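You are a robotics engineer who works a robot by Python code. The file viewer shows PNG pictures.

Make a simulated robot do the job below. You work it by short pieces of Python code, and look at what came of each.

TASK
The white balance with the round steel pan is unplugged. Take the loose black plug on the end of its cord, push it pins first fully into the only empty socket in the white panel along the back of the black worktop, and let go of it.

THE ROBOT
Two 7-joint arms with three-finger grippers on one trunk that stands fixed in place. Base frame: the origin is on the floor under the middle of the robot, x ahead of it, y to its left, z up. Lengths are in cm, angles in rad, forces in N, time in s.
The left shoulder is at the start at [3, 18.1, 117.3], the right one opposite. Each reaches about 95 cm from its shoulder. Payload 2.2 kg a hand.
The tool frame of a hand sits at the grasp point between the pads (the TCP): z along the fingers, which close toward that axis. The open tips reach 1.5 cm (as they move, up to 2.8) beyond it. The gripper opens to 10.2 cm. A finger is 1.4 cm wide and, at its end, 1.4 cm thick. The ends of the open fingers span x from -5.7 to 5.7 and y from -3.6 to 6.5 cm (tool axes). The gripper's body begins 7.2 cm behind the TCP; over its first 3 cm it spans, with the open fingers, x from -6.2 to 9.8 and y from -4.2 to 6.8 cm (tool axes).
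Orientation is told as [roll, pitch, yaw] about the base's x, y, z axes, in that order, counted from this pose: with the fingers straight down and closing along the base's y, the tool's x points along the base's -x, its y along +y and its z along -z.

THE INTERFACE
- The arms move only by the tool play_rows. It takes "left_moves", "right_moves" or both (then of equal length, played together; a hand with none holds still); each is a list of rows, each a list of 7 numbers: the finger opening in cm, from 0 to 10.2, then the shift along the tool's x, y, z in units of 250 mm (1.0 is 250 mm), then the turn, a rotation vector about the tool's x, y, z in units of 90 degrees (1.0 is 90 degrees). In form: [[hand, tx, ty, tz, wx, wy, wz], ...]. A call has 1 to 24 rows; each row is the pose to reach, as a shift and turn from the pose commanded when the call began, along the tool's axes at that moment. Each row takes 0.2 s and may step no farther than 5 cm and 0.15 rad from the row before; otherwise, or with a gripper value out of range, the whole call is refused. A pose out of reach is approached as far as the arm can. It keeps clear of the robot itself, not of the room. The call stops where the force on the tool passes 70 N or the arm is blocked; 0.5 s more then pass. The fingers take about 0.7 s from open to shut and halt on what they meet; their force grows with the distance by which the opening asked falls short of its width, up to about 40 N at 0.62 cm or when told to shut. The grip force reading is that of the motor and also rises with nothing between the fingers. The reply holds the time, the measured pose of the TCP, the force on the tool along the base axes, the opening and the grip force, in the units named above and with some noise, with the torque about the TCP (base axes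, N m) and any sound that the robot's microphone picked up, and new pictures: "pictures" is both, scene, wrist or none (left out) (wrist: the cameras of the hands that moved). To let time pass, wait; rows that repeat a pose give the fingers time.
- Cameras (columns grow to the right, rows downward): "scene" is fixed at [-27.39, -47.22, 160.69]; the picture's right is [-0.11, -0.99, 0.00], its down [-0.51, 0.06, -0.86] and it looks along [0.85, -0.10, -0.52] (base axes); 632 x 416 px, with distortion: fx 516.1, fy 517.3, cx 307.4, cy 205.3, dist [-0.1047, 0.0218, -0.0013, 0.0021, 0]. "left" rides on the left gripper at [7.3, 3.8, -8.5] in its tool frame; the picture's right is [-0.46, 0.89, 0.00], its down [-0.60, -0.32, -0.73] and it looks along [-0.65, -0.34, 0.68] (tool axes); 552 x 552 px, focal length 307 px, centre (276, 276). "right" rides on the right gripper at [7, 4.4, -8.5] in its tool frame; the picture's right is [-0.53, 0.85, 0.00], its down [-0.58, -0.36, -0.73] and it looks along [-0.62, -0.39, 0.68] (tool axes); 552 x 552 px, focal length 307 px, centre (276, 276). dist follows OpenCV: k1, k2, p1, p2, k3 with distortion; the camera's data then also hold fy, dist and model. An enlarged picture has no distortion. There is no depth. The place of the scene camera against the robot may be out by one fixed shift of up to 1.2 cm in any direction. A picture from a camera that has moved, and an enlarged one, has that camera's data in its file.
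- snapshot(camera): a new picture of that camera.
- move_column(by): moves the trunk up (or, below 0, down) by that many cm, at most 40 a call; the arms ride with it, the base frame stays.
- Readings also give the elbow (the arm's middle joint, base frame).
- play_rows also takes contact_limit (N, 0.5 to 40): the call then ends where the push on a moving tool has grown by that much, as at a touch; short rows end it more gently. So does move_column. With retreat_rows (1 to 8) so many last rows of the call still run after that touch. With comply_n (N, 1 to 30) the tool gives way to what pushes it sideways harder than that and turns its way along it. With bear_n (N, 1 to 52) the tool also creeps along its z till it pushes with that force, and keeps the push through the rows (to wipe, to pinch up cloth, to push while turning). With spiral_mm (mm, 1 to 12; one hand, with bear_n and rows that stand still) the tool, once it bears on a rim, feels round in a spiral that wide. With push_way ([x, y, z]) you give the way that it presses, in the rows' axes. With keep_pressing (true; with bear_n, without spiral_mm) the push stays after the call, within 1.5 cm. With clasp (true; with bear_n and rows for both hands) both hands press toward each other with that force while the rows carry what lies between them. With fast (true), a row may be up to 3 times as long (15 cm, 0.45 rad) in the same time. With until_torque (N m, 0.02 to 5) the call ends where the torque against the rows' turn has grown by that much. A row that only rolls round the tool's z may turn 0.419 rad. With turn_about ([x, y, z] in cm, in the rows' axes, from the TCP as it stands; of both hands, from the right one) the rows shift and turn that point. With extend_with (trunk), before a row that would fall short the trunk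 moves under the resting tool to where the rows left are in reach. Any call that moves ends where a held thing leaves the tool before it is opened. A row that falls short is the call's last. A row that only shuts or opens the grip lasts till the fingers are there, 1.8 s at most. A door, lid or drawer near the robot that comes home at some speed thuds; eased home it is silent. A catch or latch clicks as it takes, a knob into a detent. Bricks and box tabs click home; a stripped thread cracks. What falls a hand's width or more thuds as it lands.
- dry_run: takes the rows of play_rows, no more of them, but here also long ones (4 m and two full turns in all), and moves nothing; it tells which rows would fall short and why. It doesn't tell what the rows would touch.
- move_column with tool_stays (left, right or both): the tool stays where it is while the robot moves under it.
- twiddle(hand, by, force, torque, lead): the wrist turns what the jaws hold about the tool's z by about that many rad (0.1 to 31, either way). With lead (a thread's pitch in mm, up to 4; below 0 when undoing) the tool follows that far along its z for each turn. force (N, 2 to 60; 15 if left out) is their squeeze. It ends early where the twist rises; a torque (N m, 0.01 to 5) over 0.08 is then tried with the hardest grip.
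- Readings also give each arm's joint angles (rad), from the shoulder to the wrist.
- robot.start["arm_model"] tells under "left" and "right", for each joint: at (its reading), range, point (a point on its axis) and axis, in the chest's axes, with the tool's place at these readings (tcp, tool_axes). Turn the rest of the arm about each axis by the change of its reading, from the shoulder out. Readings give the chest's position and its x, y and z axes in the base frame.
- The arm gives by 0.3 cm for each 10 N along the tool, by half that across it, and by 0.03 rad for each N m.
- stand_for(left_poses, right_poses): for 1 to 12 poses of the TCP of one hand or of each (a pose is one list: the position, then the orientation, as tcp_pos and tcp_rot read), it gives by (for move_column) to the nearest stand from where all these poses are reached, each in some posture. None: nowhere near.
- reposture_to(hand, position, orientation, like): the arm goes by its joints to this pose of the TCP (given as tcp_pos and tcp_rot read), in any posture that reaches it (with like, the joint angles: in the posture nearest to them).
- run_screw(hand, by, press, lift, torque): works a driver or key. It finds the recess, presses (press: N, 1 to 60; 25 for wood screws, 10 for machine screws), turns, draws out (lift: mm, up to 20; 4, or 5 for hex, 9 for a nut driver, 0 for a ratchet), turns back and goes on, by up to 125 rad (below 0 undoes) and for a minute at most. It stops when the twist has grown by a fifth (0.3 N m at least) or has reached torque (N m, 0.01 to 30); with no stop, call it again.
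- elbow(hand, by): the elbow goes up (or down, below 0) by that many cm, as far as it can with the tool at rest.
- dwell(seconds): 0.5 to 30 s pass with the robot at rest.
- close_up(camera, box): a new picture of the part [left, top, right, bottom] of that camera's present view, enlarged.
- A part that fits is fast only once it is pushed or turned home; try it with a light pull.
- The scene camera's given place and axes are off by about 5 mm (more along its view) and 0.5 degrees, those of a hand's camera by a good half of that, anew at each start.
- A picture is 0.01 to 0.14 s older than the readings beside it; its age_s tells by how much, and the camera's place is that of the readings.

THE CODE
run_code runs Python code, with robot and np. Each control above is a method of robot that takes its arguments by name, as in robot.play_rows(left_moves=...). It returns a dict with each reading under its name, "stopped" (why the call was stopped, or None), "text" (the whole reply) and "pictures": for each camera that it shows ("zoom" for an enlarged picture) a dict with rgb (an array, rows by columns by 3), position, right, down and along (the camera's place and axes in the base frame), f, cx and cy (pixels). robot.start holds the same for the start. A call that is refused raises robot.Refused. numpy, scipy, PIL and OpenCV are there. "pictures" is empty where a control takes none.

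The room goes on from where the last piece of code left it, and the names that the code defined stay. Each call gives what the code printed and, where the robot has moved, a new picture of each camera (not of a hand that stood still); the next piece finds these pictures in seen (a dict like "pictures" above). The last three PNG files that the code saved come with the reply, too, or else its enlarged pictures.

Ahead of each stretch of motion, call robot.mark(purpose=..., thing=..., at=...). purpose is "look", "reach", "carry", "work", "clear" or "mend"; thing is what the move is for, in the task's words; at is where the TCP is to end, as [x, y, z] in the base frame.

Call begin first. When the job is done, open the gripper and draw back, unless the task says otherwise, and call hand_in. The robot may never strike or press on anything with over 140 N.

Request:
begin()

```text
The code runs in /workdir/runs/start0.
time_s: 0.0
left_tcp_pos: [56.17, -10.78, 133.57]
left_tcp_rot: [0.001, 0.001, 0.0]
left_force: [0.1, 0.4, -1.4]
left_torque: [-0.01, -0.01, 0.04]
left_gripper_width: 9.99
left_finger_force: 0.1
left_joint angles: [-0.654, 1.028, -0.166, 0.576, -0.293, 1.906, 0.586]
left_elbow: [28.88, 6.09, 142.18]
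right_tcp_pos: [41.84, -43.39, 134.25]
right_tcp_rot: [0.003, -0.001, 0.0]
right_force: [-0.5, 0.2, 0.6]
right_torque: [-0.01, -0.02, 0.03]
right_gripper_width: 9.97
right_finger_force: 0.1
right_joint angles: [0.251, -0.003, 0.131, 1.278, -0.34, 1.641, -0.293]
right_elbow: [8.99, -32.15, 151.18]
trunk travel left (down, up): [-25.7, 28.3]
chest position: [0.34, -0.32, 117.05]
chest axes: [[1.0, 0.0003, -0.003], [-0.0003, 1.0, 0.0021], [0.003, -0.0021, 1.0]]
at 0 s; pictures: scene, right, left
```

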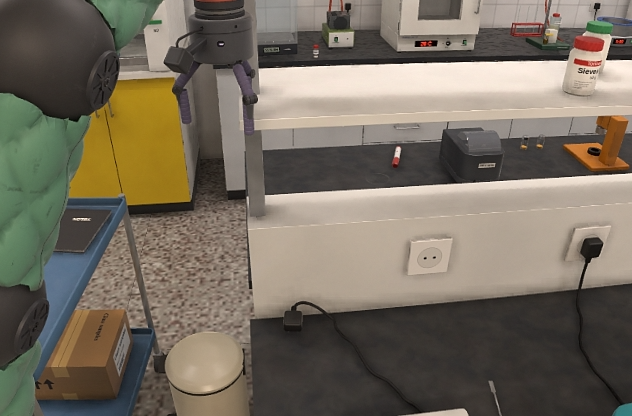

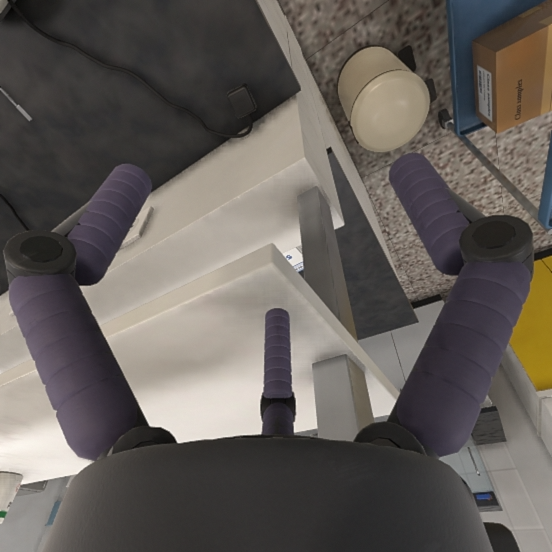

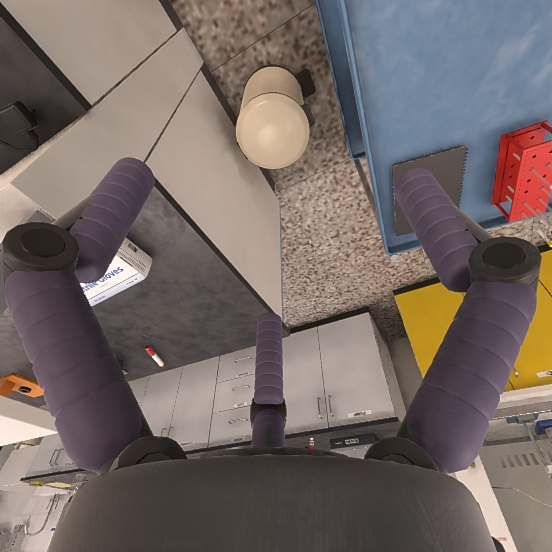

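```python
s=robot.start
print(s.keys())
for k,p in s['pictures'].items():
    print(k,{a:(b if a!='rgb' else b.shape) for a,b in p.items()})
print(s['arm_model'])
z1=robot.close_up(camera='scene',box=[255,280,355,346])
z2=robot.close_up(camera='scene',box=[380,222,480,288])
z3=robot.close_up(camera='right',box=[195,65,287,157])
for z in (z1,z2,z3):
    print(z['text'])
    print({a:(b if a!='rgb' else b.shape) for a,b in z['pictures']['zoom'].items()})
```

```text
dict_keys(['stopped', 'text', 'time_s', 'left_tcp_pos', 'left_tcp_rot', 'left_force', 'left_torque', 'left_gripper_width', 'left_finger_force', 'left_joint angles', 'left_elbow', 'right_tcp_pos', 'right_tcp_rot', 'right_force', 'right_torque', 'right_gripper_width', 'right_finger_force', 'right_joint angles', 'right_elbow', 'trunk travel left (down, up)', 'chest position', 'chest axes', 'pictures', 'arm_model'])
scene {'position': array([-27.39, -47.22, 160.69]), 'right': array([-0.1139, -0.9935,  0.    ]), 'down': array([-0.5149,  0.059 , -0.8552]), 'along': array([ 0.8496, -0.0974, -0.5183]), 'f': 516.1, 'cx': 307.4, 'cy': 205.3, 'fy': 517.3, 'dist': array([-0.1047,  0.0218, -0.0013,  0.0021,  0.    ]), 'model': 'radial', 'age_s': 0.022, 'rgb': (416, 632, 3)}
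right {'position': array([ 34.75, -39.11, 142.92]), 'right': array([5.344e-01, 8.452e-01, 6.000e-04]), 'down': array([ 0.5767, -0.3651,  0.7309]), 'along': array([ 0.618 , -0.3902, -0.6825]), 'f': 307.4, 'cx': 276.0, 'cy': 276.0, 'age_s': 0.026, 'rgb': (552, 552, 3)}
left {'position': array([ 48.93,  -7.15, 142.05]), 'right': array([0.4641, 0.8858, 0.0017]), 'down': array([ 0.6041, -0.3179,  0.7308]), 'along': array([ 0.6478, -0.3382, -0.6827]), 'f': 307.4, 'cx': 276.0, 'cy': 276.0, 'age_s': 0.051, 'rgb': (552, 552, 3)}
{'left': {'at': [-0.65467, 1.02835, -0.16563, 0.57613, -0.29269, 1.90538, 0.58608], 'range': [[-2.25147, 2.25147], [-1.46608, 2.05949], [-0.45379, 1.65806], [0.03491, 2.56563], [-2.86234, 2.86234], [-2.00713, 2.00713], [-3.00197, 3.00197]], 'point': [[2.7, 12.59, -15.62], [2.65, 18.37, 0.1], [15.33, 12.54, 12.58], [28.54, 6.2, 24.84], [36.82, 2.02, 31.96], [55.28, -10.23, 39.81], [55.31, -10.25, 32.81]], 'axis': [[-0.0028, 0.3448, 0.9387], [0.6097, 0.7446, -0.2718], [0.6097, 0.7446, -0.2718], [0.6097, 0.7446, -0.2718], [-0.7854, 0.5212, -0.3339], [0.5529, 0.8333, 0.0001], [-0.005, 0.0031, 1.0]], 'slides': [False, False, False, False, False, False, False], 'tcp': [55.39, -10.3, 16.96], 'tool_axes': [[-1.0, -0.0004, -0.005], [-0.0003, 1.0, -0.0031], [0.005, -0.0031, -1.0]]}, 'right': {'at': [0.25185, -0.00314, 0.13055, 1.27688, -0.33982, 1.63991, -0.29287], 'range': [[-2.25147, 2.25147], [-1.46608, 2.05949], [-0.45379, 1.65806], [0.03491, 2.56563], [-2.86234, 2.86234], [-2.00713, 2.00713], [-3.00197, 3.00197]], 'point': [[2.7, -12.17, -15.57], [2.65, -17.88, 0.18], [2.54, -24.25, 17.78], [8.45, -31.86, 34.28], [18.39, -36.17, 38.69], [40.83, -42.93, 40.45], [40.86, -42.95, 33.45]], 'axis': [[0.0028, 0.341, -0.9401], [0.2482, 0.9104, 0.3309], [0.2482, 0.9104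, 0.3309], [0.2482, 0.9104, 0.3309], [0.9548, -0.2876, 0.0749], [0.2885, 0.9575, -0.0015], [0.0052, -0.0032, -1.0]], 'slides': [False, False, False, False, False, False, False], 'tcp': [40.95, -43.0, 17.6], 'tool_axes': [[-1.0, -0.0002, -0.0052], [-0.0002, 1.0, -0.0032], [0.0052, -0.0032, -1.0]]}}
6.18 times; it has an f, cx and cy of its own
{'position': array([-27.39, -47.22, 160.69]), 'right': array([-0.1139, -0.9935,  0.    ]), 'down': array([-0.5149,  0.059 , -0.8552]), 'along': array([ 0.8496, -0.0974, -0.5183]), 'f': 3189.8, 'cx': 331.9, 'cy': -462.1, 'age_s': 0.022, 'rgb': (415, 632, 3)}
6.19 times; it has an f, cx and cy of its own
{'position': array([-27.39, -47.22, 160.69]), 'right': array([-0.1139, -0.9935,  0.    ]), 'down': array([-0.5149,  0.059 , -0.8552]), 'along': array([ 0.8496, -0.0974, -0.5183]), 'f': 3193.9, 'cx': -449.9, 'cy': -103.4, 'age_s': 0.022, 'rgb': (415, 632, 3)}
6.00 times; it has an f, cx and cy of its own
{'position': array([ 34.75, -39.11, 142.92]), 'right': array([5.344e-01, 8.452e-01, 6.000e-04]), 'down': array([ 0.5767, -0.3651,  0.7309]), 'along': array([ 0.618 , -0.3902, -0.6825]), 'f': 1844.5, 'cx': 486.0, 'cy': 1266.0, 'age_s': 0.026, 'rgb': (552, 552, 3)}
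at 0 s; pictures: 002_zoom.png, 003_zoom.png, 004_zoom.png
```

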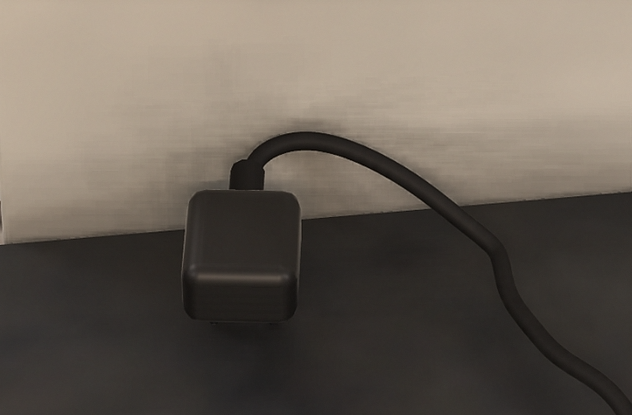

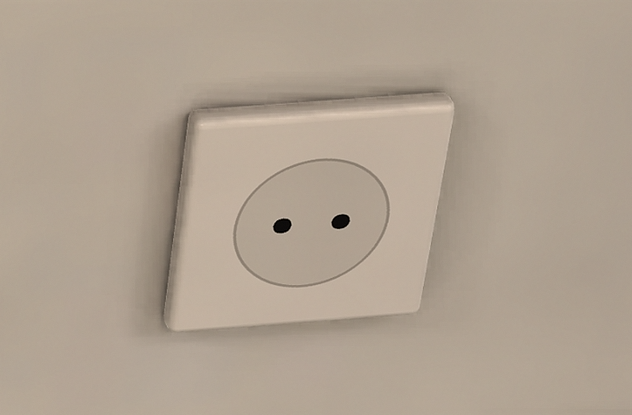

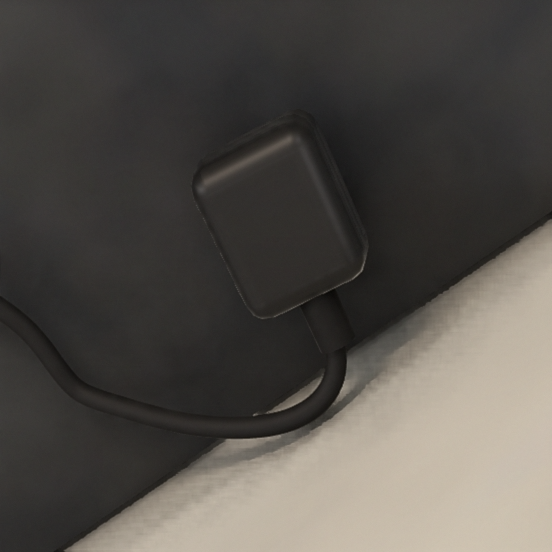

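```python
from PIL import Image
import cv2
def cam(p): return {a:b for a,b in p.items()}
def zoom(c,box,gamma=None,name=None):
    z=robot.close_up(camera=c,box=box)['pictures']['zoom']
    if name:
        im=z['rgb'].astype(float)/255
        if gamma: im=im**gamma
        Image.fromarray((im*255).clip(0,255).astype('uint8')).save(name)
    return z
za=zoom('scene',[265,295,325,345],0.5,'a.png')
zb=zoom('scene',[550,215,632,280],0.6,'b.png')
zc=zoom('left',[0,85,80,165],0.5,'c.png')
for z in (za,zb,zc): print({a:(b if a!='rgb' else b.shape) for a,b in z.items()})
```

```text
{'position': array([-27.39, -47.22, 160.69]), 'right': array([-0.1139, -0.9935,  0.    ]), 'down': array([-0.5149,  0.059 , -0.8552]), 'along': array([ 0.8496, -0.0974, -0.5183]), 'f': 4209.2, 'cx': 418.9, 'cy': -733.0, 'age_s': 0.022, 'rgb': (415, 632, 3)}
{'position': array([-27.39, -47.22, 160.69]), 'right': array([-0.1139, -0.9935,  0.    ]), 'down': array([-0.5149,  0.059 , -0.8552]), 'along': array([ 0.8496, -0.0974, -0.5183]), 'f': 3152.8, 'cx': -1472.1, 'cy': -61.5, 'age_s': 0.022, 'rgb': (415, 632, 3)}
{'position': array([ 48.93,  -7.15, 142.05]), 'right': array([0.4641, 0.8858, 0.0017]), 'down': array([ 0.6041, -0.3179,  0.7308]), 'along': array([ 0.6478, -0.3382, -0.6827]), 'f': 2121.2, 'cx': 1904.4, 'cy': 1317.9, 'age_s': 0.051, 'rgb': (552, 552, 3)}
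at 0 s; pictures: a.png, b.png, c.png
```

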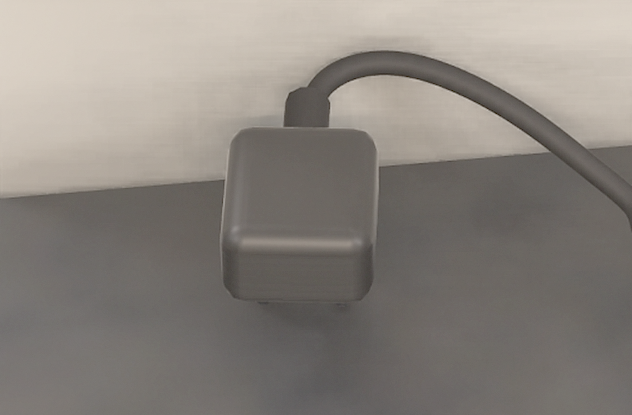

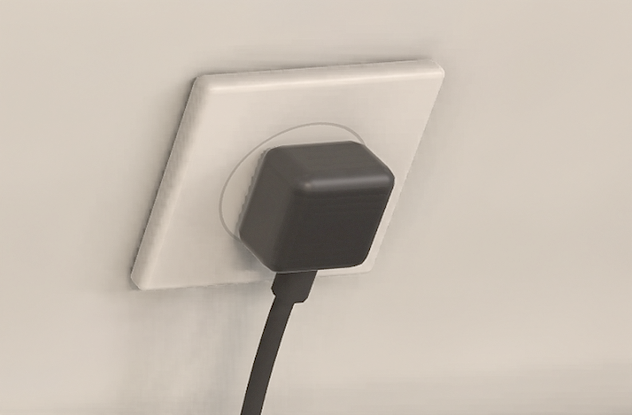

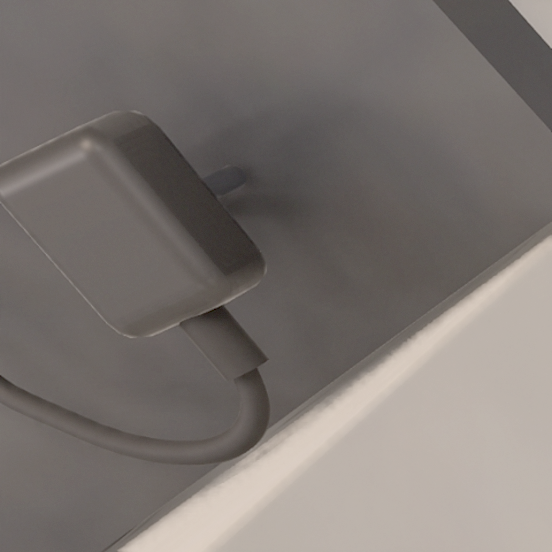

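```python
from scipy.spatial.transform import Rotation as Rot
from scipy.optimize import least_squares
np.set_printoptions(precision=3,suppress=True)
def ray(c,px):
    u,v=px
    fy=c.get('fy',c['f'])
    if c.get('dist') is not None:
        K=np.array([[c['f'],0,c['cx']],[0,fy,c['cy']],[0,0,1]])
        x,y=cv2.undistortPoints(np.array([[[u,v]]],float),K,np.array(c['dist'],float))[0,0]
    else:
        x=(u-c['cx'])/c['f'];y=(v-c['cy'])/fy
    d=c['along']+x*c['right']+y*c['down']
    return np.array(c['position'],float),d/np.linalg.norm(d)
def proj(c,P):
    P=np.atleast_2d(np.array(P,float))-c['position']
    z=P@c['along'];x=P@c['right']/z;y=P@c['down']/z
    if c.get('dist') is not None:
        k1,k2,p1,p2,k3=c['dist'];r2=x*x+y*y
        k=1+k1*r2+k2*r2**2+k3*r2**3
        x,y=x*k+2*p1*x*y+p2*(r2+2*x*x),y*k+p1*(r2+2*y*y)+2*p2*x*y
    return np.c_[c['f']*x+c['cx'],c.get('fy',c['f'])*y+c['cy']]
def tri(obs):
    A=np.zeros((3,3));b=np.zeros(3)
    for c,px in obs:
        o,d=ray(c,px);M=np.eye(3)-np.outer(d,d);A+=M;b+=M@o
    P=np.linalg.solve(A,b)
    res=[np.linalg.norm(np.cross(P-ray(c,px)[0],ray(c,px)[1])) for c,px in obs]
    return P,np.array(res)
def onplane(c,px,p0,n):
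    o,d=ray(c,px);n=np.array(n,float)
    return o+d*((np.array(p0)-o)@n)/(d@n)
zr=z3['pictures']['zoom'];zs=z1['pictures']['zoom'];zso=z2['pictures']['zoom']
print('stub end',tri([(za,(308,92)),(zr,(336,346)),(zc,(247,370))]))
print('top near-left corner',tri([(za,(236,238)),(zr,(294,128)),(zc,(88,146))]))
print('pin left tip',tri([(za,(264,303)),(zc,(243,176))]))
S=s['pictures']['scene'];Rr=s['pictures']['right'];L=s['pictures']['left']
zd=zoom('right',[90,170,190,270],0.8,'a.png')
ze=zoom('scene',[230,200,632,416],0.7,'b.png')
zf=zoom('right',[0,0,320,320],0.6,'c.png')
```

```text
stub end (array([ 49.592, -53.153,  90.027]), array([0.363, 0.339, 0.243]))
top near-left corner (array([ 44.723, -51.029,  90.293]), array([0.26 , 0.408, 0.242]))
pin left tip (array([ 46.851, -51.89 ,  86.18 ]), array([0.09, 0.09]))
at 0 s; pictures: a.png, b.png, c.png
```

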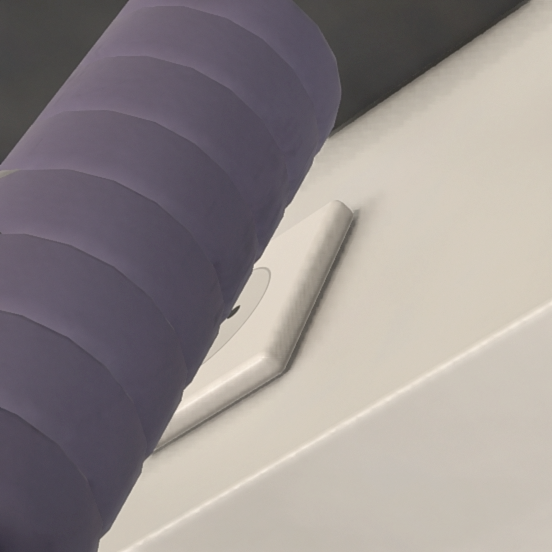

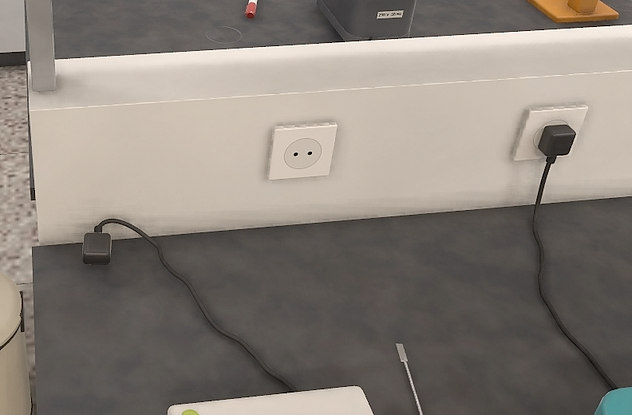

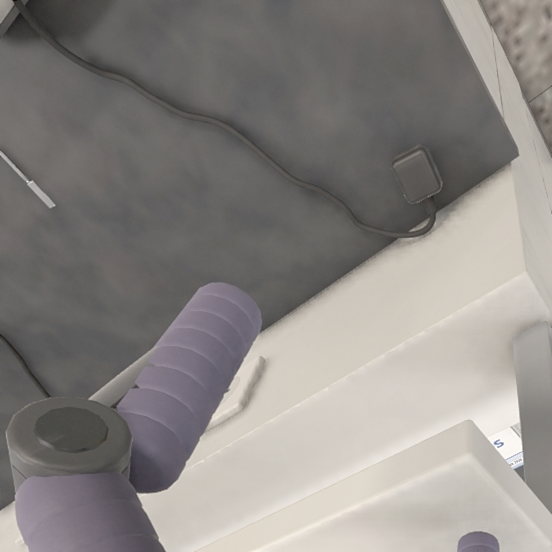

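```python
def show(items,name):
    ims=[]
    for z,g in items:
        ims.append(((z['rgb']/255.)**g*255).astype('uint8'))
    H=max(i.shape[0] for i in ims)
    ims=[np.pad(i,((0,H-i.shape[0]),(0,0),(0,0))) for i in ims]
    Image.fromarray(np.hstack(ims)).save(name)
q1=zoom('scene',[190,180,400,330],0.8,'a.png')
q2=zoom('right',[250,75,370,195],0.8,'b.png')
q3=zoom('left',[0,70,160,230],0.8,'c.png')
for z in (q1,q2,q3): print({a:(b if a!='rgb' else b.shape) for a,b in z.items() if a in('f','cx','cy')})
```

```text
{'f': 1413.5, 'cx': 351.1, 'cy': 69.3}
{'f': 1414.1, 'cx': 119.6, 'cy': 924.6}
{'f': 1060.6, 'cx': 952.2, 'cy': 710.7}
at 0 s; pictures: a.png, b.png, c.png
```

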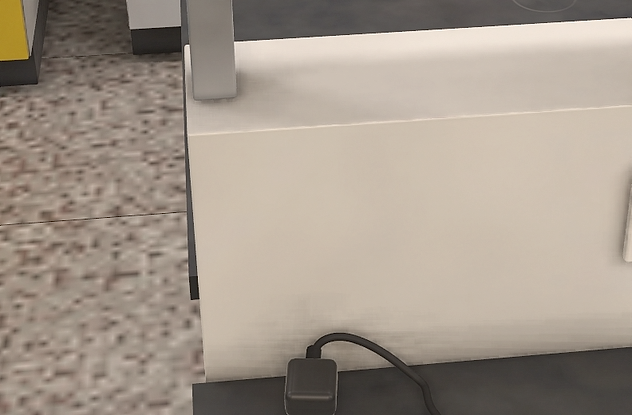

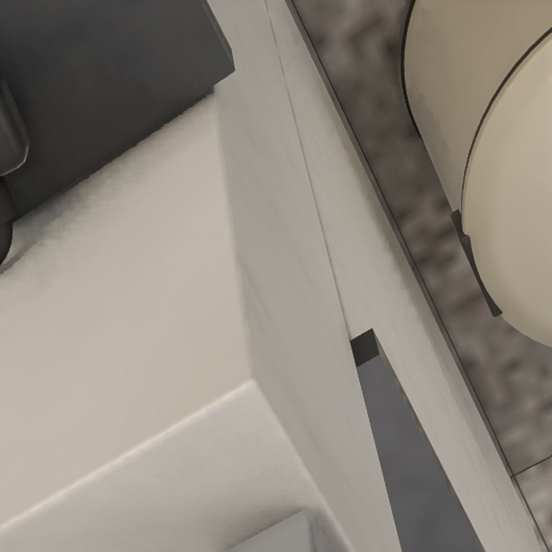

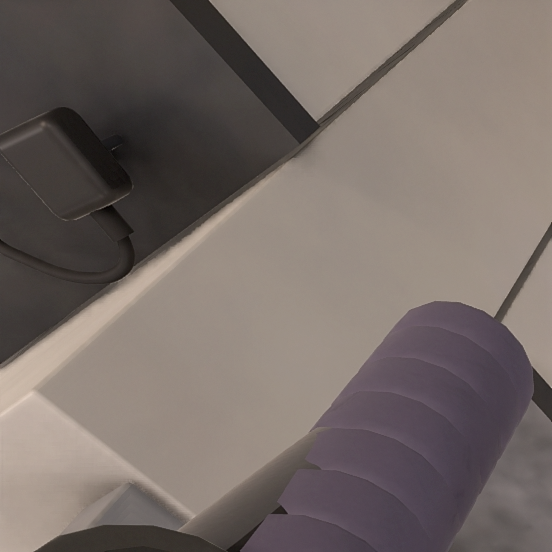

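```python
print('panel top-left',tri([(q1,(190,136)),(q2,(251,380)),(q3,(34,391))]))
print('panel top-left hands',tri([(q2,(251,380)),(q3,(34,391))]))
print('panel bot-left',tri([(q1,(206,382)),(q2,(214,93))]))
print('worktop back-left',tri([(q1,(192,384)),(q2,(231,72)),(q3,(301,144))]))
print('shelf front-left top',tri([(S,(254,120)),(Rr,(272,268))]),tri([(S,(255,131)),(Rr,(274,243))]))
print('plate TL front',tri([(zso,(196,115)),(zd,(268,357))]))
print('plate BL front',tri([(zso,(172,328)),(zd,(335,202))]))
print('hole left',tri([(zso,(282,225.5)),(zd,(234,312))]))
zt=86.3
for px in [(206,382),(632,346)]: print('base',onplane(q1,px,[0,0,zt],[0,0,1]))
for px in [(100,239),(632,197)]: print('base',onplane(ze,px,[0,0,zt],[0,0,1]))
for px in [(214,93),(20,217)]: print('baseR',onplane(q2,px,[0,0,zt],[0,0,1]))
for px in [(528,0),(335,130)]: print('baseR',onplane(zd,px,[0,0,zt],[0,0,1]))
```

```text
panel top-left (array([ 51.226, -45.357, 107.981]), array([0.288, 0.297, 0.174]))
panel top-left hands (array([ 51.229, -45.441, 107.617]), array([0.156, 0.156]))
panel bot-left (array([ 50.655, -45.25 ,  86.77 ]), array([0.131, 0.131]))
worktop back-left (array([ 50.841, -44.281,  86.27 ]), array([0.208, 0.327, 0.212]))
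shelf front-left top (array([ 45.653, -46.822, 130.943]), array([0.939, 0.939])) (array([ 45.356, -46.687, 129.258]), array([1.106, 1.106]))
plate TL front (array([ 50.129, -75.784, 103.759]), array([0.477, 0.477]))
plate BL front (array([ 49.951, -75.868,  95.705]), array([0.353, 0.353]))
hole left (array([ 49.893, -79.002,  99.513]), array([0.39, 0.39]))
base [ 51.195 -45.365  86.3  ]
base [ 51.389 -77.953  86.3  ]
base [ 51.53  -53.693  86.3  ]
base [  51.403 -132.38    86.3  ]
baseR [ 50.761 -45.171  86.3  ]
baseR [ 50.51  -53.533  86.3  ]
baseR [ 50.627 -70.168  86.3  ]
baseR [ 50.568 -80.14   86.3  ]
at 0 s; pictures: none, as the robot has not moved
```

```python
def avgzoom(c,box,n=4):
    zs=[robot.close_up(camera=c,box=box)['pictures']['zoom'] for i in range(n)]
    z=dict(zs[0]);z['rgb']=np.mean([q['rgb'].astype(float) for q in zs],0)
    for k in('position','right','down','along'): z[k]=np.mean([q[k] for q in zs],0)
    return z
def stretch(z,lo=15,hi=110,sc=1.5,grid=True):
    im=((z['rgb'].astype(float)-lo)/(hi-lo)).clip(0,1)
    im=(im*255).astype('uint8')
    im=cv2.resize(im,None,fx=sc,fy=sc,interpolation=cv2.INTER_CUBIC)
    return im
pS=avgzoom('scene',[265,298,325,342]);pR=avgzoom('right',[215,78,271,134]);pL=avgzoom('left',[0,90,56,146])
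for z,n in((pS,'a.png'),(pR,'b.png'),(pL,'c.png')):
    Image.fromarray(stretch(z,20,90,1.5)).save(n); print(z['f'],z['cx'],z['cy'],z['position'])
```

```text
4775.3 432.4 -859.1 [-27.39 -47.22 160.69]
3030.3 601.3 1951.7 [ 34.75 -39.11 142.92]
3030.3 2720.6 1833.4 [ 48.93  -7.15 142.05]
at 0 s; pictures: a.png, b.png, c.png
```

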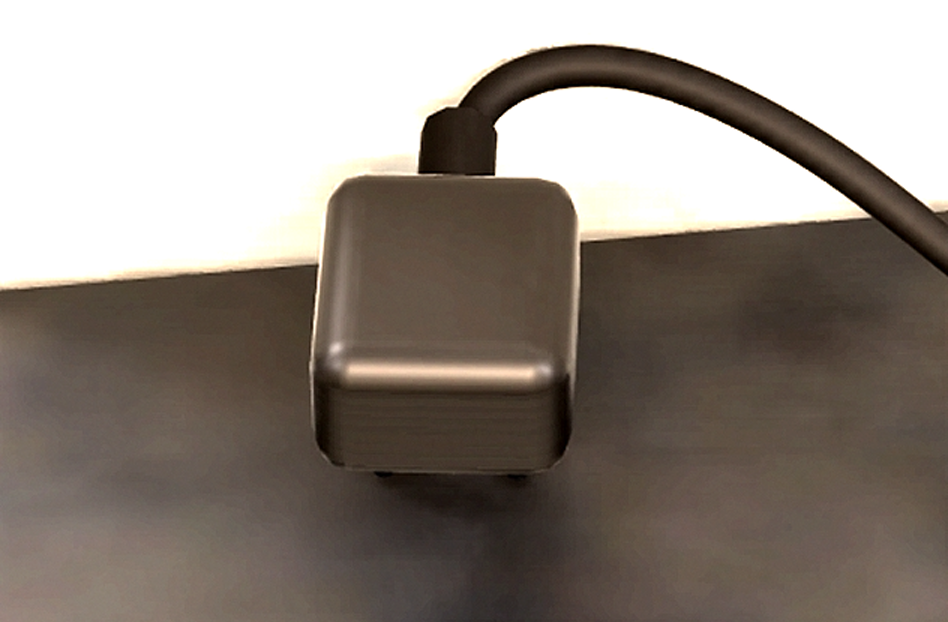

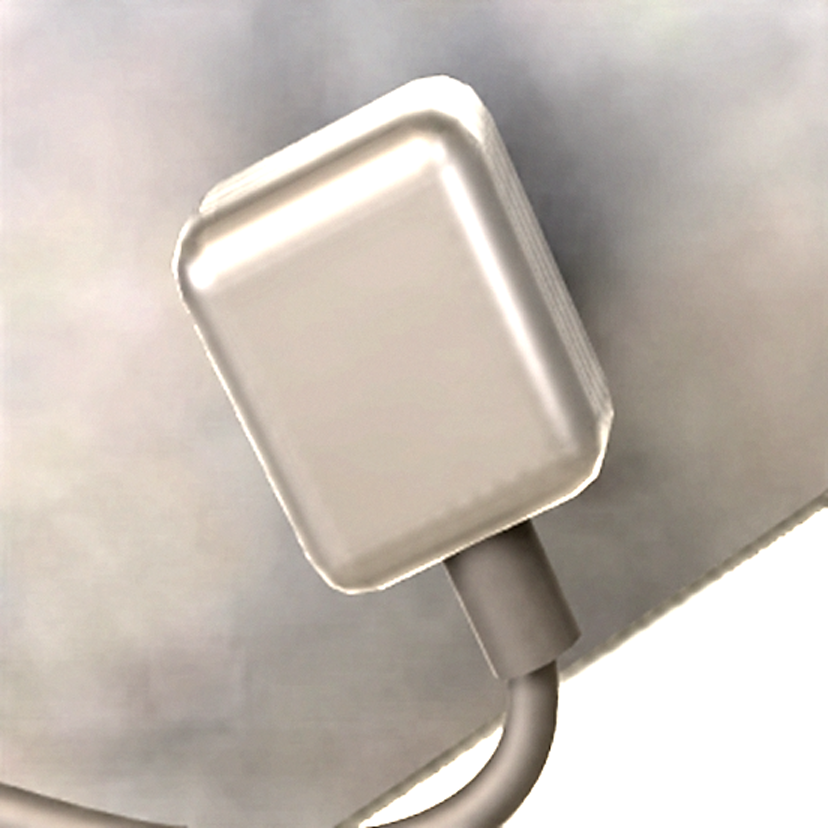

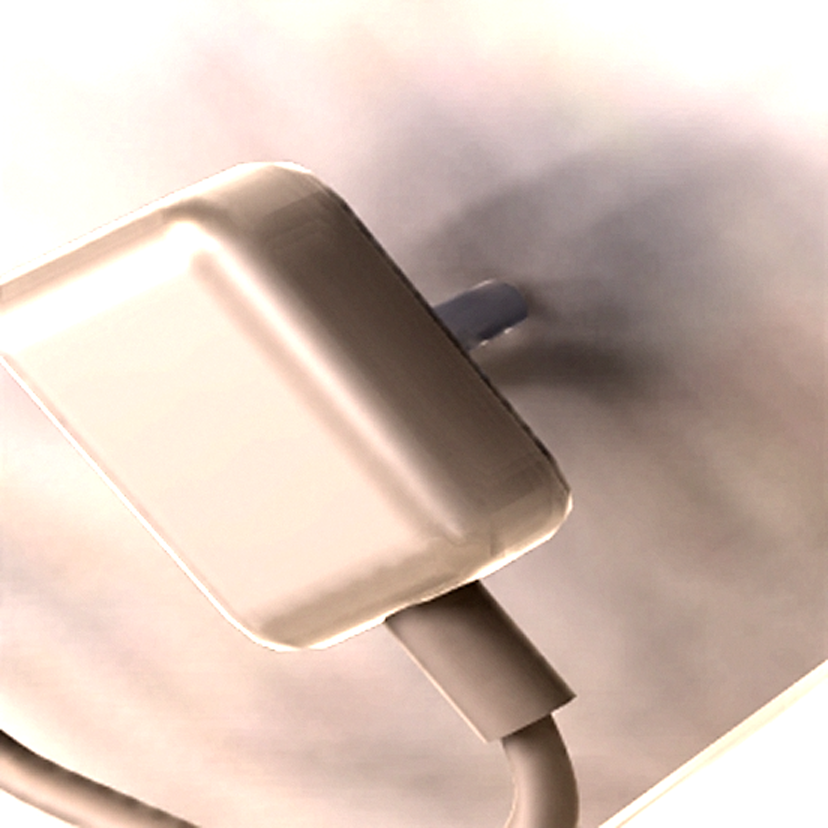

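```python
from scipy.spatial import ConvexHull
def fib(n):
    i=np.arange(n)+.5;ph=np.arccos(1-2*i/n);th=np.pi*(1+5**.5)*i
    return np.c_[np.cos(th)*np.sin(ph),np.sin(th)*np.sin(ph),np.cos(ph)]
SP=fib(400);SG=np.array([[a,b,c] for a in(-1,1) for b in(-1,1) for c in(-1,1)])
def boxpts(h,r): return ((SG*(np.array(h)-r))[:,None,:]+r*SP[None]).reshape(-1,3)
def sil_res(c,P,pts,off=(0,0)):
    uv=proj(c,P)+off;H=ConvexHull(uv)
    return (np.array(pts)@H.equations[:,:2].T+H.equations[:,2]).max(1)
sS=np.array([(370,175),(450,175),(535,178),(562,188),(577,215),(579,280),(577,350),(572,430),(560,460),(530,472),(450,472),(360,470),(325,457),(314,425),(309,370),(317,280),(327,210),(342,183)])/1.5
sR=np.array([(440,75),(470,87),(490,118),(550,262),(607,392),(613,420),(601,470),(575,497),(480,543),(385,586),(352,593),(318,570),(250,435),(185,303),(173,265),(183,228),(212,190),(300,138),(400,87)])/1.5
sL=np.array([(5,283),(120,220),(230,169),(275,161),(320,178),(400,272),(500,393),(560,472),(572,503),(550,540),(480,579),(380,622),(305,650),(255,640),(215,603),(110,485),(10,370)])/1.5
def model(p):
    c=p[:3];R=Rot.from_euler('xyz',p[3:6]).as_matrix();h=p[6:9];r=p[9]
    return c,R,h,r
def res(p):
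    c,R,h,r=model(p);P=boxpts(h,r)@R.T+c
    oS,oL=p[10:12],p[12:14]
    pl,px,sl,sz=p[14:18]
    out=[sil_res(pS,P,sS,oS),sil_res(pR,P,sR),sil_res(pL,P,sL,oL)]
    pinL=c+R@[px,0.95,-h[2]-pl+0.2];pinR=c+R@[px,-0.95,-h[2]-pl+0.2];st=c+R@[h[0]+sl,0,sz]
    out+=[(proj(pS,pinL)[0]+oS-np.array([384,464])/1.5)*.5,(proj(pS,pinR)[0]+oS-np.array([517,466])/1.5)*.5,(proj(pL,pinL)[0]+oL-np.array([503,303])/1.5)*.5]
    out+=[(proj(pR,st)[0]-np.array([539,657])/1.5)*.5,(proj(pL,st)[0]+oL-np.array([532,719])/1.5)*.5]
    out+=[oS/25,oL/20]
    return np.concatenate(out)
p0=np.r_[46.5,-52.5,89.3,0,-0.1,-0.1,2.1,1.8,1.4,0.5,0,0,0,0,1.9,0,1.4,0]
f=least_squares(res,p0,diff_step=None,x_scale=np.r_[[.1]*3,[.02]*3,[.1]*4,[5]*4,[.1]*4])
print(f.x,np.degrees(f.x[3:6]),np.sqrt(np.mean(f.fun**2)));print(f.fun)
pf=f.x
print('balance corner',tri([(ze,(172,407)),(zf,(8,5))]))
```

```text
[ 46.149 -52.77   88.601  -0.012  -0.056  -0.148   2.      1.789   1.154
   0.573   1.556 -41.766  -3.773  27.633   1.973   0.002   1.409   0.213] [-0.706 -3.181 -8.492] 0.9683680578404641
[ 0.017  0.83  -0.306 -0.91  -0.387 -0.139  1.148  0.811  0.336 -0.681
  0.21  -0.119 -0.158 -0.537  0.825  1.076 -0.927 -0.059  0.174  0.541
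 -0.119 -1.901 -1.306  1.371  1.134  1.602  1.266 -0.805 -0.658 -1.061
 -0.572 -0.306  0.964  1.067 -1.348  1.896  1.069 -3.521  0.504  0.37
 -0.233  0.799  0.118  0.66  -1.242  0.1    0.751  0.231 -1.172 -2.262
 -0.11   0.574  0.973  0.198  0.794 -0.082  0.847 -0.008 -0.033 -0.098
 -0.201 -0.998  0.09   1.028  0.062 -1.671 -0.189  1.382]
balance corner (array([ 20.692, -61.855,  96.752]), array([5.009, 5.009]))
at 0 s; pictures: none, as the robot has not moved
```

```python
w1=zoom('scene',[150,0,370,145],0.9,'a.png')
w2=zoom('right',[230,215,330,315],1.0,'b.png')
w3=zoom('right',[0,0,60,60],0.7,'c.png')
for z in (w1,w2,w3): print({a:(b if a!='rgb' else b.shape) for a,b in z.items() if a in('f','cx','cy')})
for px in [(18,10),(60,52),(120,78),(180,112),(225,126),(290,178),(340,203),(360,225)]: print(onplane(zf,px,[0,0,86.5],[0,0,1]))
print([m for m in dir(robot) if not m.startswith('_')])
```

```text
{'f': 1427.6, 'cx': 452.2, 'cy': 581.5}
{'f': 1696.9, 'cx': 253.9, 'cy': 336.7}
{'f': 2828.2, 'cx': 2539.2, 'cy': 2539.2}
[ 19.829 -73.139  86.5  ]
[ 23.064 -73.002  86.5  ]
[ 26.789 -70.429  86.5  ]
[ 31.114 -68.231  86.5  ]
[ 33.986 -65.708  86.5  ]
[ 40.233 -63.955  86.5  ]
[ 44.544 -61.437  86.5  ]
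[ 47.251 -61.178  86.5  ]
['Refused', 'start']
at 0 s; pictures: a.png, b.png, c.png
```

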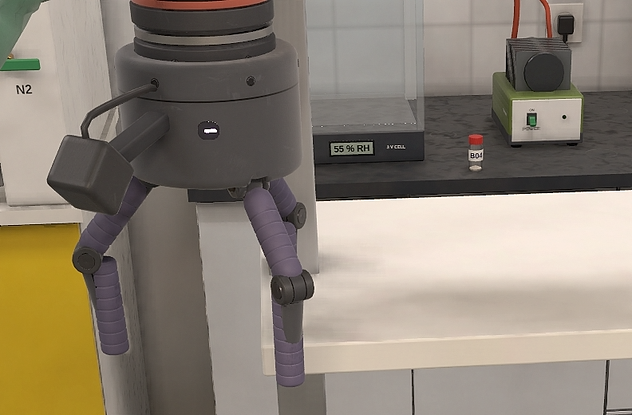

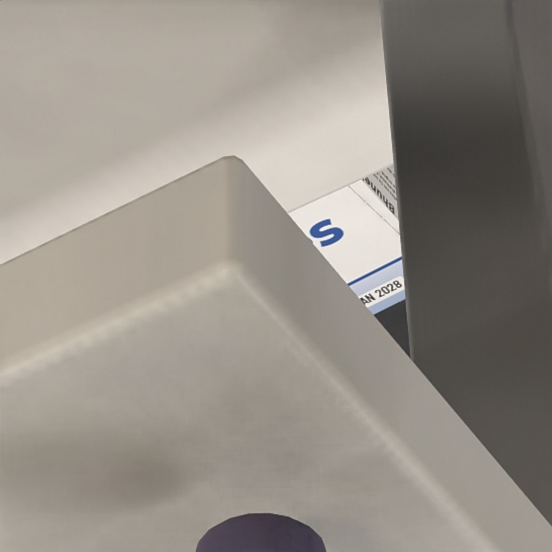

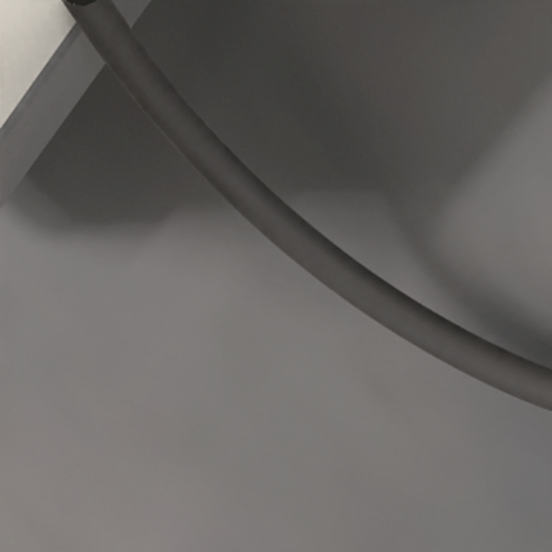

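```python
print('shelf top',tri([(w1,(263,346)),(w2,(232,268))]),'bottom',tri([(w1,(264,376)),(w2,(232,157))]))
tcp0=np.array(s['right_tcp_pos'])
print('tips',proj(w1,[tcp0+[0,5.8,-1.5],tcp0+[-5.02,-2.9,-1.5],tcp0+[5.02,-2.9,-1.5],tcp0+[0,0,7.2],tcp0+[0,0,12.2],Rr['position']]))
dd=(tcp0+[0,0,10]-w1['position'])@w1['along'];print('cm/px',dd/w1['f'],'body dia',(300-117)*dd/w1['f'])
R0=np.diag([-1.,1,-1])
def rpy2R(r): return Rot.from_euler('xyz',r).as_matrix()@R0
def R2rpy(R): return Rot.from_matrix(R@R0.T).as_euler('xyz')
AM=s['arm_model']['right']
def fk(q,rd=s):
    R=np.eye(3);t=np.zeros(3);pts=[]
    for i in range(7):
        a=np.array(AM['axis'][i]);p=np.array(AM['point'][i]);pts.append(R@p+t)
        Ri=Rot.from_rotvec(a/np.linalg.norm(a)*(q[i]-AM['at'][i])).as_matrix()
        t=t+R@(p-Ri@p);R=R@Ri
    C=np.array(rd['chest axes']).T;c=np.array(rd['chest position'])
    return C@(R@AM['tcp']+t)+c, C@R@np.array(AM['tool_axes']).T, np.array(pts)@C.T+c
q0=np.array(s['right_joint angles']);print(fk(q0))
lo,hi=np.array(AM['range']).T
def ik(p,R,q):
    def r(x):
        P,Q,_=fk(x);return np.r_[P-p,30*Rot.from_matrix(Q@R.T).as_rotvec(),0.3*(x-q)]
    f=least_squares(r,np.clip(q,lo+1e-3,hi-1e-3),bounds=(lo,hi));return f.x,np.linalg.norm(f.fun[:6])
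Rz=lambda a:Rot.from_euler('z',a,degrees=True).as_matrix()
Ry=lambda a:Rot.from_euler('y',a,degrees=True).as_matrix()
Rx=lambda a:Rot.from_euler('x',a,degrees=True).as_matrix()
Rp0=Rz(-8.5)
Rin=np.array([[0,0,-1],[0,-1,0],[-1,0,0.]]).T
for yw in (90,-30):
    Rg=Rp0@Ry(-12)@Rz(yw)@R0
    G=Rp0.T@Rg
    q=q0.copy();pg=np.array([45.8,-52.7,90.7])
    rv=Rot.from_matrix(Rg@R0.T).as_rotvec()
    for t in np.linspace(0,1,9)[1:]:
        q,e=ik(tcp0+(pg-tcp0)*t,Rot.from_rotvec(rv*t).as_matrix()@R0,q)
    print(yw,'grasp',q,e,fk(q)[2][3])
    for t in np.linspace(0,1,11)[1:]:
        Rp=Ry(-90*t)@Rz(-8.5-171.5*t)
        q,e=ik(pg+(np.array([46,-80,100])-pg)*t,Rp@G,q);print(round(t,1),q,round(e,2),fk(q)[2][3],fk(q)[2][5])
    print(Rp)
    print(robot.stand_for(right_poses=[list(pg)+list(R2rpy(Rg)),[47,-80,100]+list(R2rpy(Rp@G))])['text'])
```

```text
shelf top (array([ 43.773, -45.187, 132.233]), array([0.26, 0.26])) bottom (array([ 43.784, -45.175, 130.605]), array([0.181, 0.181]))
tips [[107.879 360.852]
 [281.628 392.808]
 [279.336 318.323]
 [208.266 185.741]
 [198.662  77.424]
 [ 99.231 200.885]]
cm/px 0.04690782992434856 body dia 8.584132876155788
(array([ 41.339, -43.287, 134.388]), array([[-1.   , -0.002, -0.   ],
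       [-0.002,  1.   , -0.001],
       [ 0.   , -0.001, -1.   ]]), array([[  2.997, -12.456, 101.446],
       [  2.996, -18.2  , 117.185],
       [  2.943, -24.607, 134.771],
       [  8.917, -32.247, 151.235],
       [ 18.882, -36.551, 155.592],
       [ 41.341, -43.278, 157.239],
       [ 41.334, -43.279, 150.239]]))
90 grasp [ 0.716  0.334  0.468  1.499 -0.326  0.451 -1.909] 0.002819202897820032 [ 19.783 -41.51  138.434]
0.1 [ 0.777  0.283  0.494  1.532 -0.189  0.282 -1.788] 0.0 [ 18.043 -41.901 139.02 ] [ 38.096 -53.386 113.038]
0.2 [ 0.835  0.217  0.591  1.486  0.222  0.178 -1.926] 0.01 [ 16.551 -42.019 138.79 ] [ 35.627 -54.94  112.746]
0.3 [ 0.892  0.065  0.895  1.252  0.698  0.21  -2.111] 0.01 [ 14.773 -40.92  136.884] [ 33.599 -56.791 112.332]
0.4 [ 0.947  0.017  1.033  1.1    1.011  0.279 -2.118] 0.01 [ 13.77  -40.747 135.287] [ 31.879 -59.    111.878]
0.5 [ 1.002  0.046  1.041  1.027  1.217  0.37  -2.012] 0.0 [ 13.339 -41.641 134.226] [ 30.336 -61.618 111.398]
0.6 [ 1.057  0.123  0.974  0.992  1.338  0.485 -1.819] 0.0 [ 13.166 -43.271 133.301] [ 28.848 -64.658 110.811]
0.7 [ 1.112  0.232  0.872  0.957  1.399  0.625 -1.563] 0.0 [ 13.065 -45.319 132.032] [ 27.362 -68.093 109.986]
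0.8 [ 1.165  0.368  0.755  0.9    1.432  0.784 -1.272] 0.0 [ 12.972 -47.586 130.043] [ 25.911 -71.859 108.771]
0.9 [ 1.212  0.535  0.622  0.811  1.459  0.959 -0.958] 0.0 [ 12.908 -49.929 127.032] [ 24.611 -75.863 107.043]
1.0 [ 1.251  0.751  0.459  0.68   1.496  1.14  -0.621] 0.0 [ 12.948 -52.145 122.611] [ 23.647 -79.992 104.747]
[[-0.  0. -1.]
 [-0. -1.  0.]
 [-1.  0.  0.]]
by: -10.0
-30 grasp [ 0.716  0.281  0.575  1.425 -0.313  0.47   0.171] 0.0008131642998468569 [ 19.471 -41.056 137.982]
0.1 [ 0.777  0.228  0.604  1.456 -0.176  0.304  0.294] 0.0 [ 17.728 -41.396 138.548] [ 38.095 -53.373 113.036]
0.2 [0.835 0.17  0.684 1.42  0.2   0.198 0.191] 0.01 [ 16.281 -41.535 138.346] [ 35.627 -54.927 112.744]
0.3 [0.892 0.041 0.946 1.21  0.656 0.221 0.027] 0.01 [ 14.61  -40.572 136.534] [ 33.603 -56.778 112.333]
0.4 [ 0.947 -0.003  1.078  1.061  0.969  0.286  0.02 ] 0.01 [ 13.64  -40.413 134.926] [ 31.888 -58.99  111.882]
0.5 [1.002 0.026 1.088 0.984 1.18  0.375 0.122] 0.0 [ 13.221 -41.293 133.832] [ 30.345 -61.611 111.405]
0.6 [1.057 0.104 1.023 0.946 1.309 0.489 0.309] 0.0 [ 13.063 -42.92  132.894] [ 28.857 -64.655 110.821]
0.7 [1.112 0.213 0.921 0.911 1.379 0.627 0.557] 0.0 [ 12.983 -44.99  131.638] [ 27.37  -68.094 109.997]
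0.8 [1.165 0.351 0.8   0.857 1.418 0.786 0.842] 0.0 [ 12.913 -47.301 129.679] [ 25.916 -71.863 108.782]
0.9 [1.212 0.522 0.663 0.772 1.451 0.96  1.151] 0.0 [ 12.87  -49.699 126.704] [ 24.614 -75.871 107.053]
1.0 [1.251 0.741 0.492 0.647 1.492 1.141 1.484] 0.0 [ 12.928 -51.977 122.324] [ 23.649 -80.003 104.754]
[[-0.  0. -1.]
 [-0. -1.  0.]
 [-1.  0.  0.]]
by: -10.0
at 0 s; pictures: scene
```

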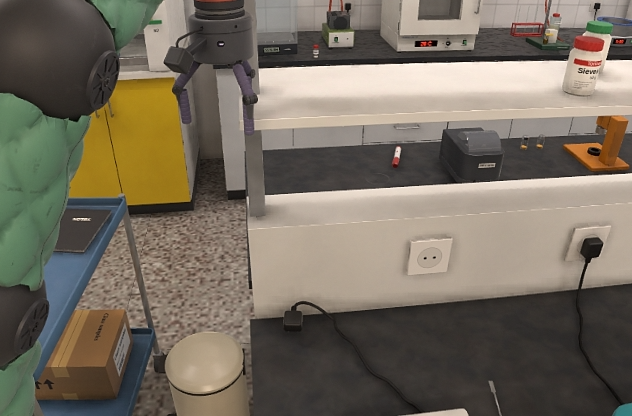

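```python
from scipy.interpolate import CubicSpline, PchipInterpolator
last=s
def cur(): return np.array(last['right_tcp_pos'],float),rpy2R(last['right_tcp_rot'])
def mkrows(poses,ref=None):
    p,R=ref or cur()
    return [[float(g)]+list(R.T@(np.array(P)-p)/25)+list(Rot.from_matrix(R.T@Q).as_rotvec()/(np.pi/2)) for P,Q,g in poses]
def steps(poses):
    p,R=cur();out=[]
    for P,Q,g in poses:
        out.append((np.linalg.norm(P-p),Rot.from_matrix(R.T@Q).magnitude()));p,R=P,Q
    return np.array(out)
def play(poses,ref=None,**kw):
    global last
    last=robot.play_rows(right_moves=mkrows(poses,ref),**kw)
    print('\n'.join(l for l in last['text'].split('\n') if not l.startswith('left_')))
    return last
def curve(wps):
    W=np.array(wps,float);d=np.r_[0,np.cumsum(np.linalg.norm(np.diff(W,axis=0),axis=1))]
    return CubicSpline(d/d[-1],W,bc_type='natural')
ease=lambda t:(1-np.cos(np.pi*np.clip(t,0,1)))/2
def slerp(A,B,t): return Rot.from_rotvec(Rot.from_matrix(B@A.T).as_rotvec()*t).as_matrix()@A
BOX={'shelf':([43.6,-200,130.3],[70,-45,132.3]),'panel':([50.5,-200,80],[63,-45.2,108])}
def clear(P,Q,q,g=10):
    pts=[(P-Q[:,2]*d,4.3) for d in (9,12,15)]+[(P-Q[:,2]*d,5.5) for d in (19,23)]
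    J=fk(q)[2];pts+=[(J[5]+(J[4]-J[5])*t,6) for t in(.25,.5,.75,1)]
    for a in(90,210,330):
        e=Q@[np.cos(np.radians(a)),np.sin(np.radians(a)),0]
        pts+=[(P+e*(g/2+.7)+Q[:,2]*(0.8 if g>9.9 else 2),.7),(P+e*(g/2+1.3)-Q[:,2]*3,1)]
    return {k:round(min(np.linalg.norm(np.maximum(0,np.maximum(np.array(a)-c,c-np.array(b))))-r for c,r in pts),1) for k,(a,b) in BOX.items()}
Rpre=Rz(-8.5)@Ry(-6)@Rz(-30)@R0
ppre=np.array([44.6,-52.5,97.0])
p,R=cur()
cv=curve([p,[36.5,-43.6,134.4],[33.5,-45,128],[35,-49,112],[40.5,-51.5,102],ppre])
N=20;poses1=[];q=q0.copy()
for i in range(1,N+1):
    u=ease(i/N);g=10-2.5*ease((u-.35)/.5)
    poses1.append((cv(u),slerp(R,Rpre,ease((u-.08)/.8)),g))
    q,e=ik(*poses1[-1][:2],q);print(poses1[-1][0],round(g,1),clear(*poses1[-1][:2],q,g))
print(steps(poses1).max(0))
print(robot.dry_run(right_moves=mkrows(poses1))['text'])
G=Rp0.T@Rpre
far=[poses1[i] for i in(4,9,14,19)]+[(np.array([45.8,-52.7,91]),Rpre,5)]+[(np.array([42,-53-27*t,95+5*t]),Ry(-90*t)@Rz(-8.5-171.5*t)@G,5) for t in(.2,.4,.6,.8,1)]+[(np.array([47.5,-80.2,99.5]),Rin@Rz(-30)@R0,5)]
print(robot.dry_run(right_moves=mkrows(far))['text'])
```

```text
[ 41.516 -43.392 134.317] 10.0 {'shelf': np.float64(0.5), 'panel': np.float64(25.1)}
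[ 40.556 -43.399 134.505] 10.0 {'shelf': np.float64(0.7), 'panel': np.float64(25.5)}
[ 39.036 -43.426 134.721] 10.0 {'shelf': np.float64(0.9), 'panel': np.float64(26.0)}
[ 37.177 -43.525 134.636] 10.0 {'shelf': np.float64(1.4), 'panel': np.float64(26.5)}
[ 35.434 -43.809 133.545] 10.0 {'shelf': np.float64(2.6), 'panel': np.float64(26.1)}
[ 34.179 -44.349 131.048] 10.0 {'shelf': np.float64(3.5), 'panel': np.float64(24.4)}
[ 33.437 -45.089 127.592] 10.0 {'shelf': np.float64(4.1), 'panel': np.float64(21.9)}
[ 33.077 -45.919 123.968] 10.0 {'shelf': np.float64(5.6), 'panel': np.float64(19.4)}
[ 33.121 -46.796 120.391] 9.9 {'shelf': np.float64(6.6), 'panel': np.float64(16.3)}
[ 33.589 -47.694 116.911] 9.5 {'shelf': np.float64(6.2), 'panel': np.float64(14.4)}
[ 34.459 -48.585 113.554] 8.9 {'shelf': np.float64(5.0), 'panel': np.float64(12.9)}
[ 35.671 -49.441 110.337] 8.3 {'shelf': np.float64(4.1), 'panel': np.float64(11.4)}
[ 37.124 -50.224 107.327] 7.9 {'shelf': np.float64(3.2), 'panel': np.float64(9.8)}
[ 38.699 -50.895 104.627] 7.6 {'shelf': np.float64(2.2), 'panel': np.float64(8.0)}
[ 40.272 -51.431 102.311] 7.5 {'shelf': np.float64(2.2), 'panel': np.float64(6.4)}
[ 41.723 -51.834 100.417] 7.5 {'shelf': np.float64(2.7), 'panel': np.float64(5.0)}
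[ 42.943 -52.129  98.937] 7.5 {'shelf': np.float64(2.3), 'panel': np.float64(3.7)}
[ 43.853 -52.335  97.867] 7.5 {'shelf': np.float64(2.2), 'panel': np.float64(2.8)}
[ 44.412 -52.459  97.218] 7.5 {'shelf': np.float64(2.3), 'panel': np.float64(2.3)}
[ 44.6 -52.5  97. ] 7.5 {'shelf': np.float64(2.3), 'panel': np.float64(2.1)}
[3.735 0.104]
every row is in reach
right hand would fall short: row 10, 11 (row 10: joint 3, 4, 7 at its end (1 is at the shoulder); short by 1.2 cm and 1.396 rad; another posture of the arm reaches the last pose; with extend_with the robot looks for a place from which the rows are in reach)
at 0 s; pictures: scene
```

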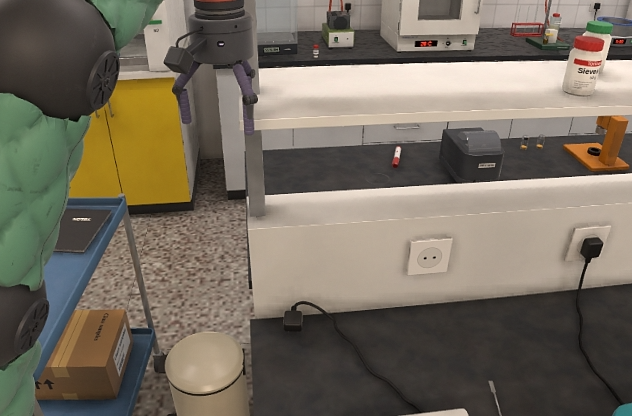

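```python
def mkrows(poses,ref=None):
    p,R=ref or cur();out=[];prev=np.zeros(3)
    for P,Q,g in poses:
        v=Rot.from_matrix(R.T@Q).as_rotvec();n=np.linalg.norm(v)
        if n>1e-6:
            v2=v*(1-2*np.pi/n)
            if np.linalg.norm(v2-prev)<np.linalg.norm(v-prev): v=v2
        prev=v
        out.append([float(g)]+[float(a) for a in R.T@(np.array(P)-p)/25]+[float(a) for a in v/(np.pi/2)])
    return out
for yw in(-30,90):
    Rq=Rz(-8.5)@Ry(-5)@Rz(yw)@R0;G=Rz(yw)@R0
    far=[(poses1[i][0],slerp(R,Rq,(i+1)/20),8) for i in(4,9,14,19)]+[(np.array([45.8,-52.7,91]),Rq,5)]+[(np.array([42,-53-27*t,95+5*t]),Ry(-90*t)@Rz(-8.5-171.5*t)@G,5) for t in np.linspace(.1,1,10)]+[(np.array([47.5,-80.2,99.5]),Rin@G,5)]
    print(yw,robot.dry_run(right_moves=mkrows(far))['text'])
```

```text
-30 every row is in reach
90 every row is in reach
at 0 s; pictures: scene
```

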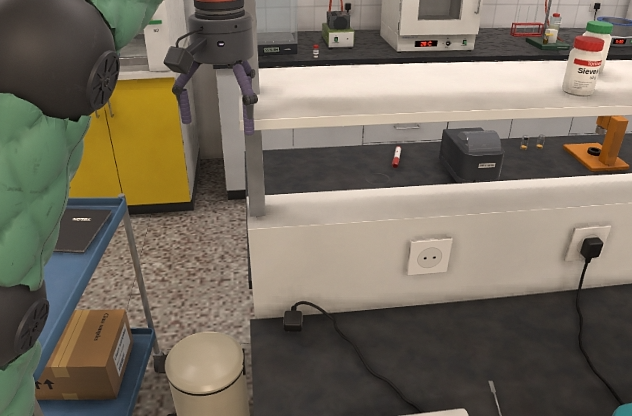

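```python
Rpre=Rz(-8.5)@Ry(-10)@Rz(-30)@R0
ppre=np.array([44.8,-52.5,96.3])
p,R=cur()
cv=curve([p,[36.3,-43.6,134.6],[33,-45,128],[33.8,-49,112],[39.5,-51.5,101.3],ppre])
N=20;poses1=[];q=q0.copy();cl=[]
for i in range(1,N+1):
    u=ease(i/N);g=10-2.5*ease((u-.35)/.5)
    poses1.append((cv(u),slerp(R,Rpre,ease((u-.08)/.8)),g))
    q,e=ik(*poses1[-1][:2],q);cl.append(list(clear(*poses1[-1][:2],q,g).values()))
print(np.array(cl).T,steps(poses1).max(0))
robot.mark(purpose='reach',thing='loose black plug',at=[float(a) for a in ppre])
play(poses1)
```

```text
[[ 0.5  0.8  1.   1.7  2.9  3.9  4.6  6.2  7.6  7.6  6.9  6.3  5.7  5.
   4.7  4.8  4.1  3.8  3.7  3.7]
 [25.1 25.6 26.2 26.7 26.3 24.7 22.2 19.7 16.7 15.  13.6 12.3 10.7  9.
   7.1  5.4  3.9  2.8  2.2  1.9]] [3.876 0.106]
time_s: 5.2
right_tcp_pos: [44.49, -52.68, 96.49]
right_tcp_rot: [0.083, -0.149, -0.671]
right_force: [0.4, -0.1, -0.6]
right_torque: [0.01, -0.03, 0.0]
right_gripper_width: 7.38
right_finger_force: 0.0
right_joint angles: [0.691, 0.168, 0.532, 1.489, -0.311, 0.597, 0.169]
right_elbow: [16.81, -39.15, 141.71]
right joints allow a turn about the tool's z of: [2.793, -3.142]
trunk travel left (down, up): [-25.7, 28.3]
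chest position: [0.34, -0.32, 117.05]
chest axes: [[1.0, 0.0, -0.003], [0.0, 1.0, 0.0022], [0.003, -0.0022, 1.0]]
at 5 s; pictures: scene, right
```

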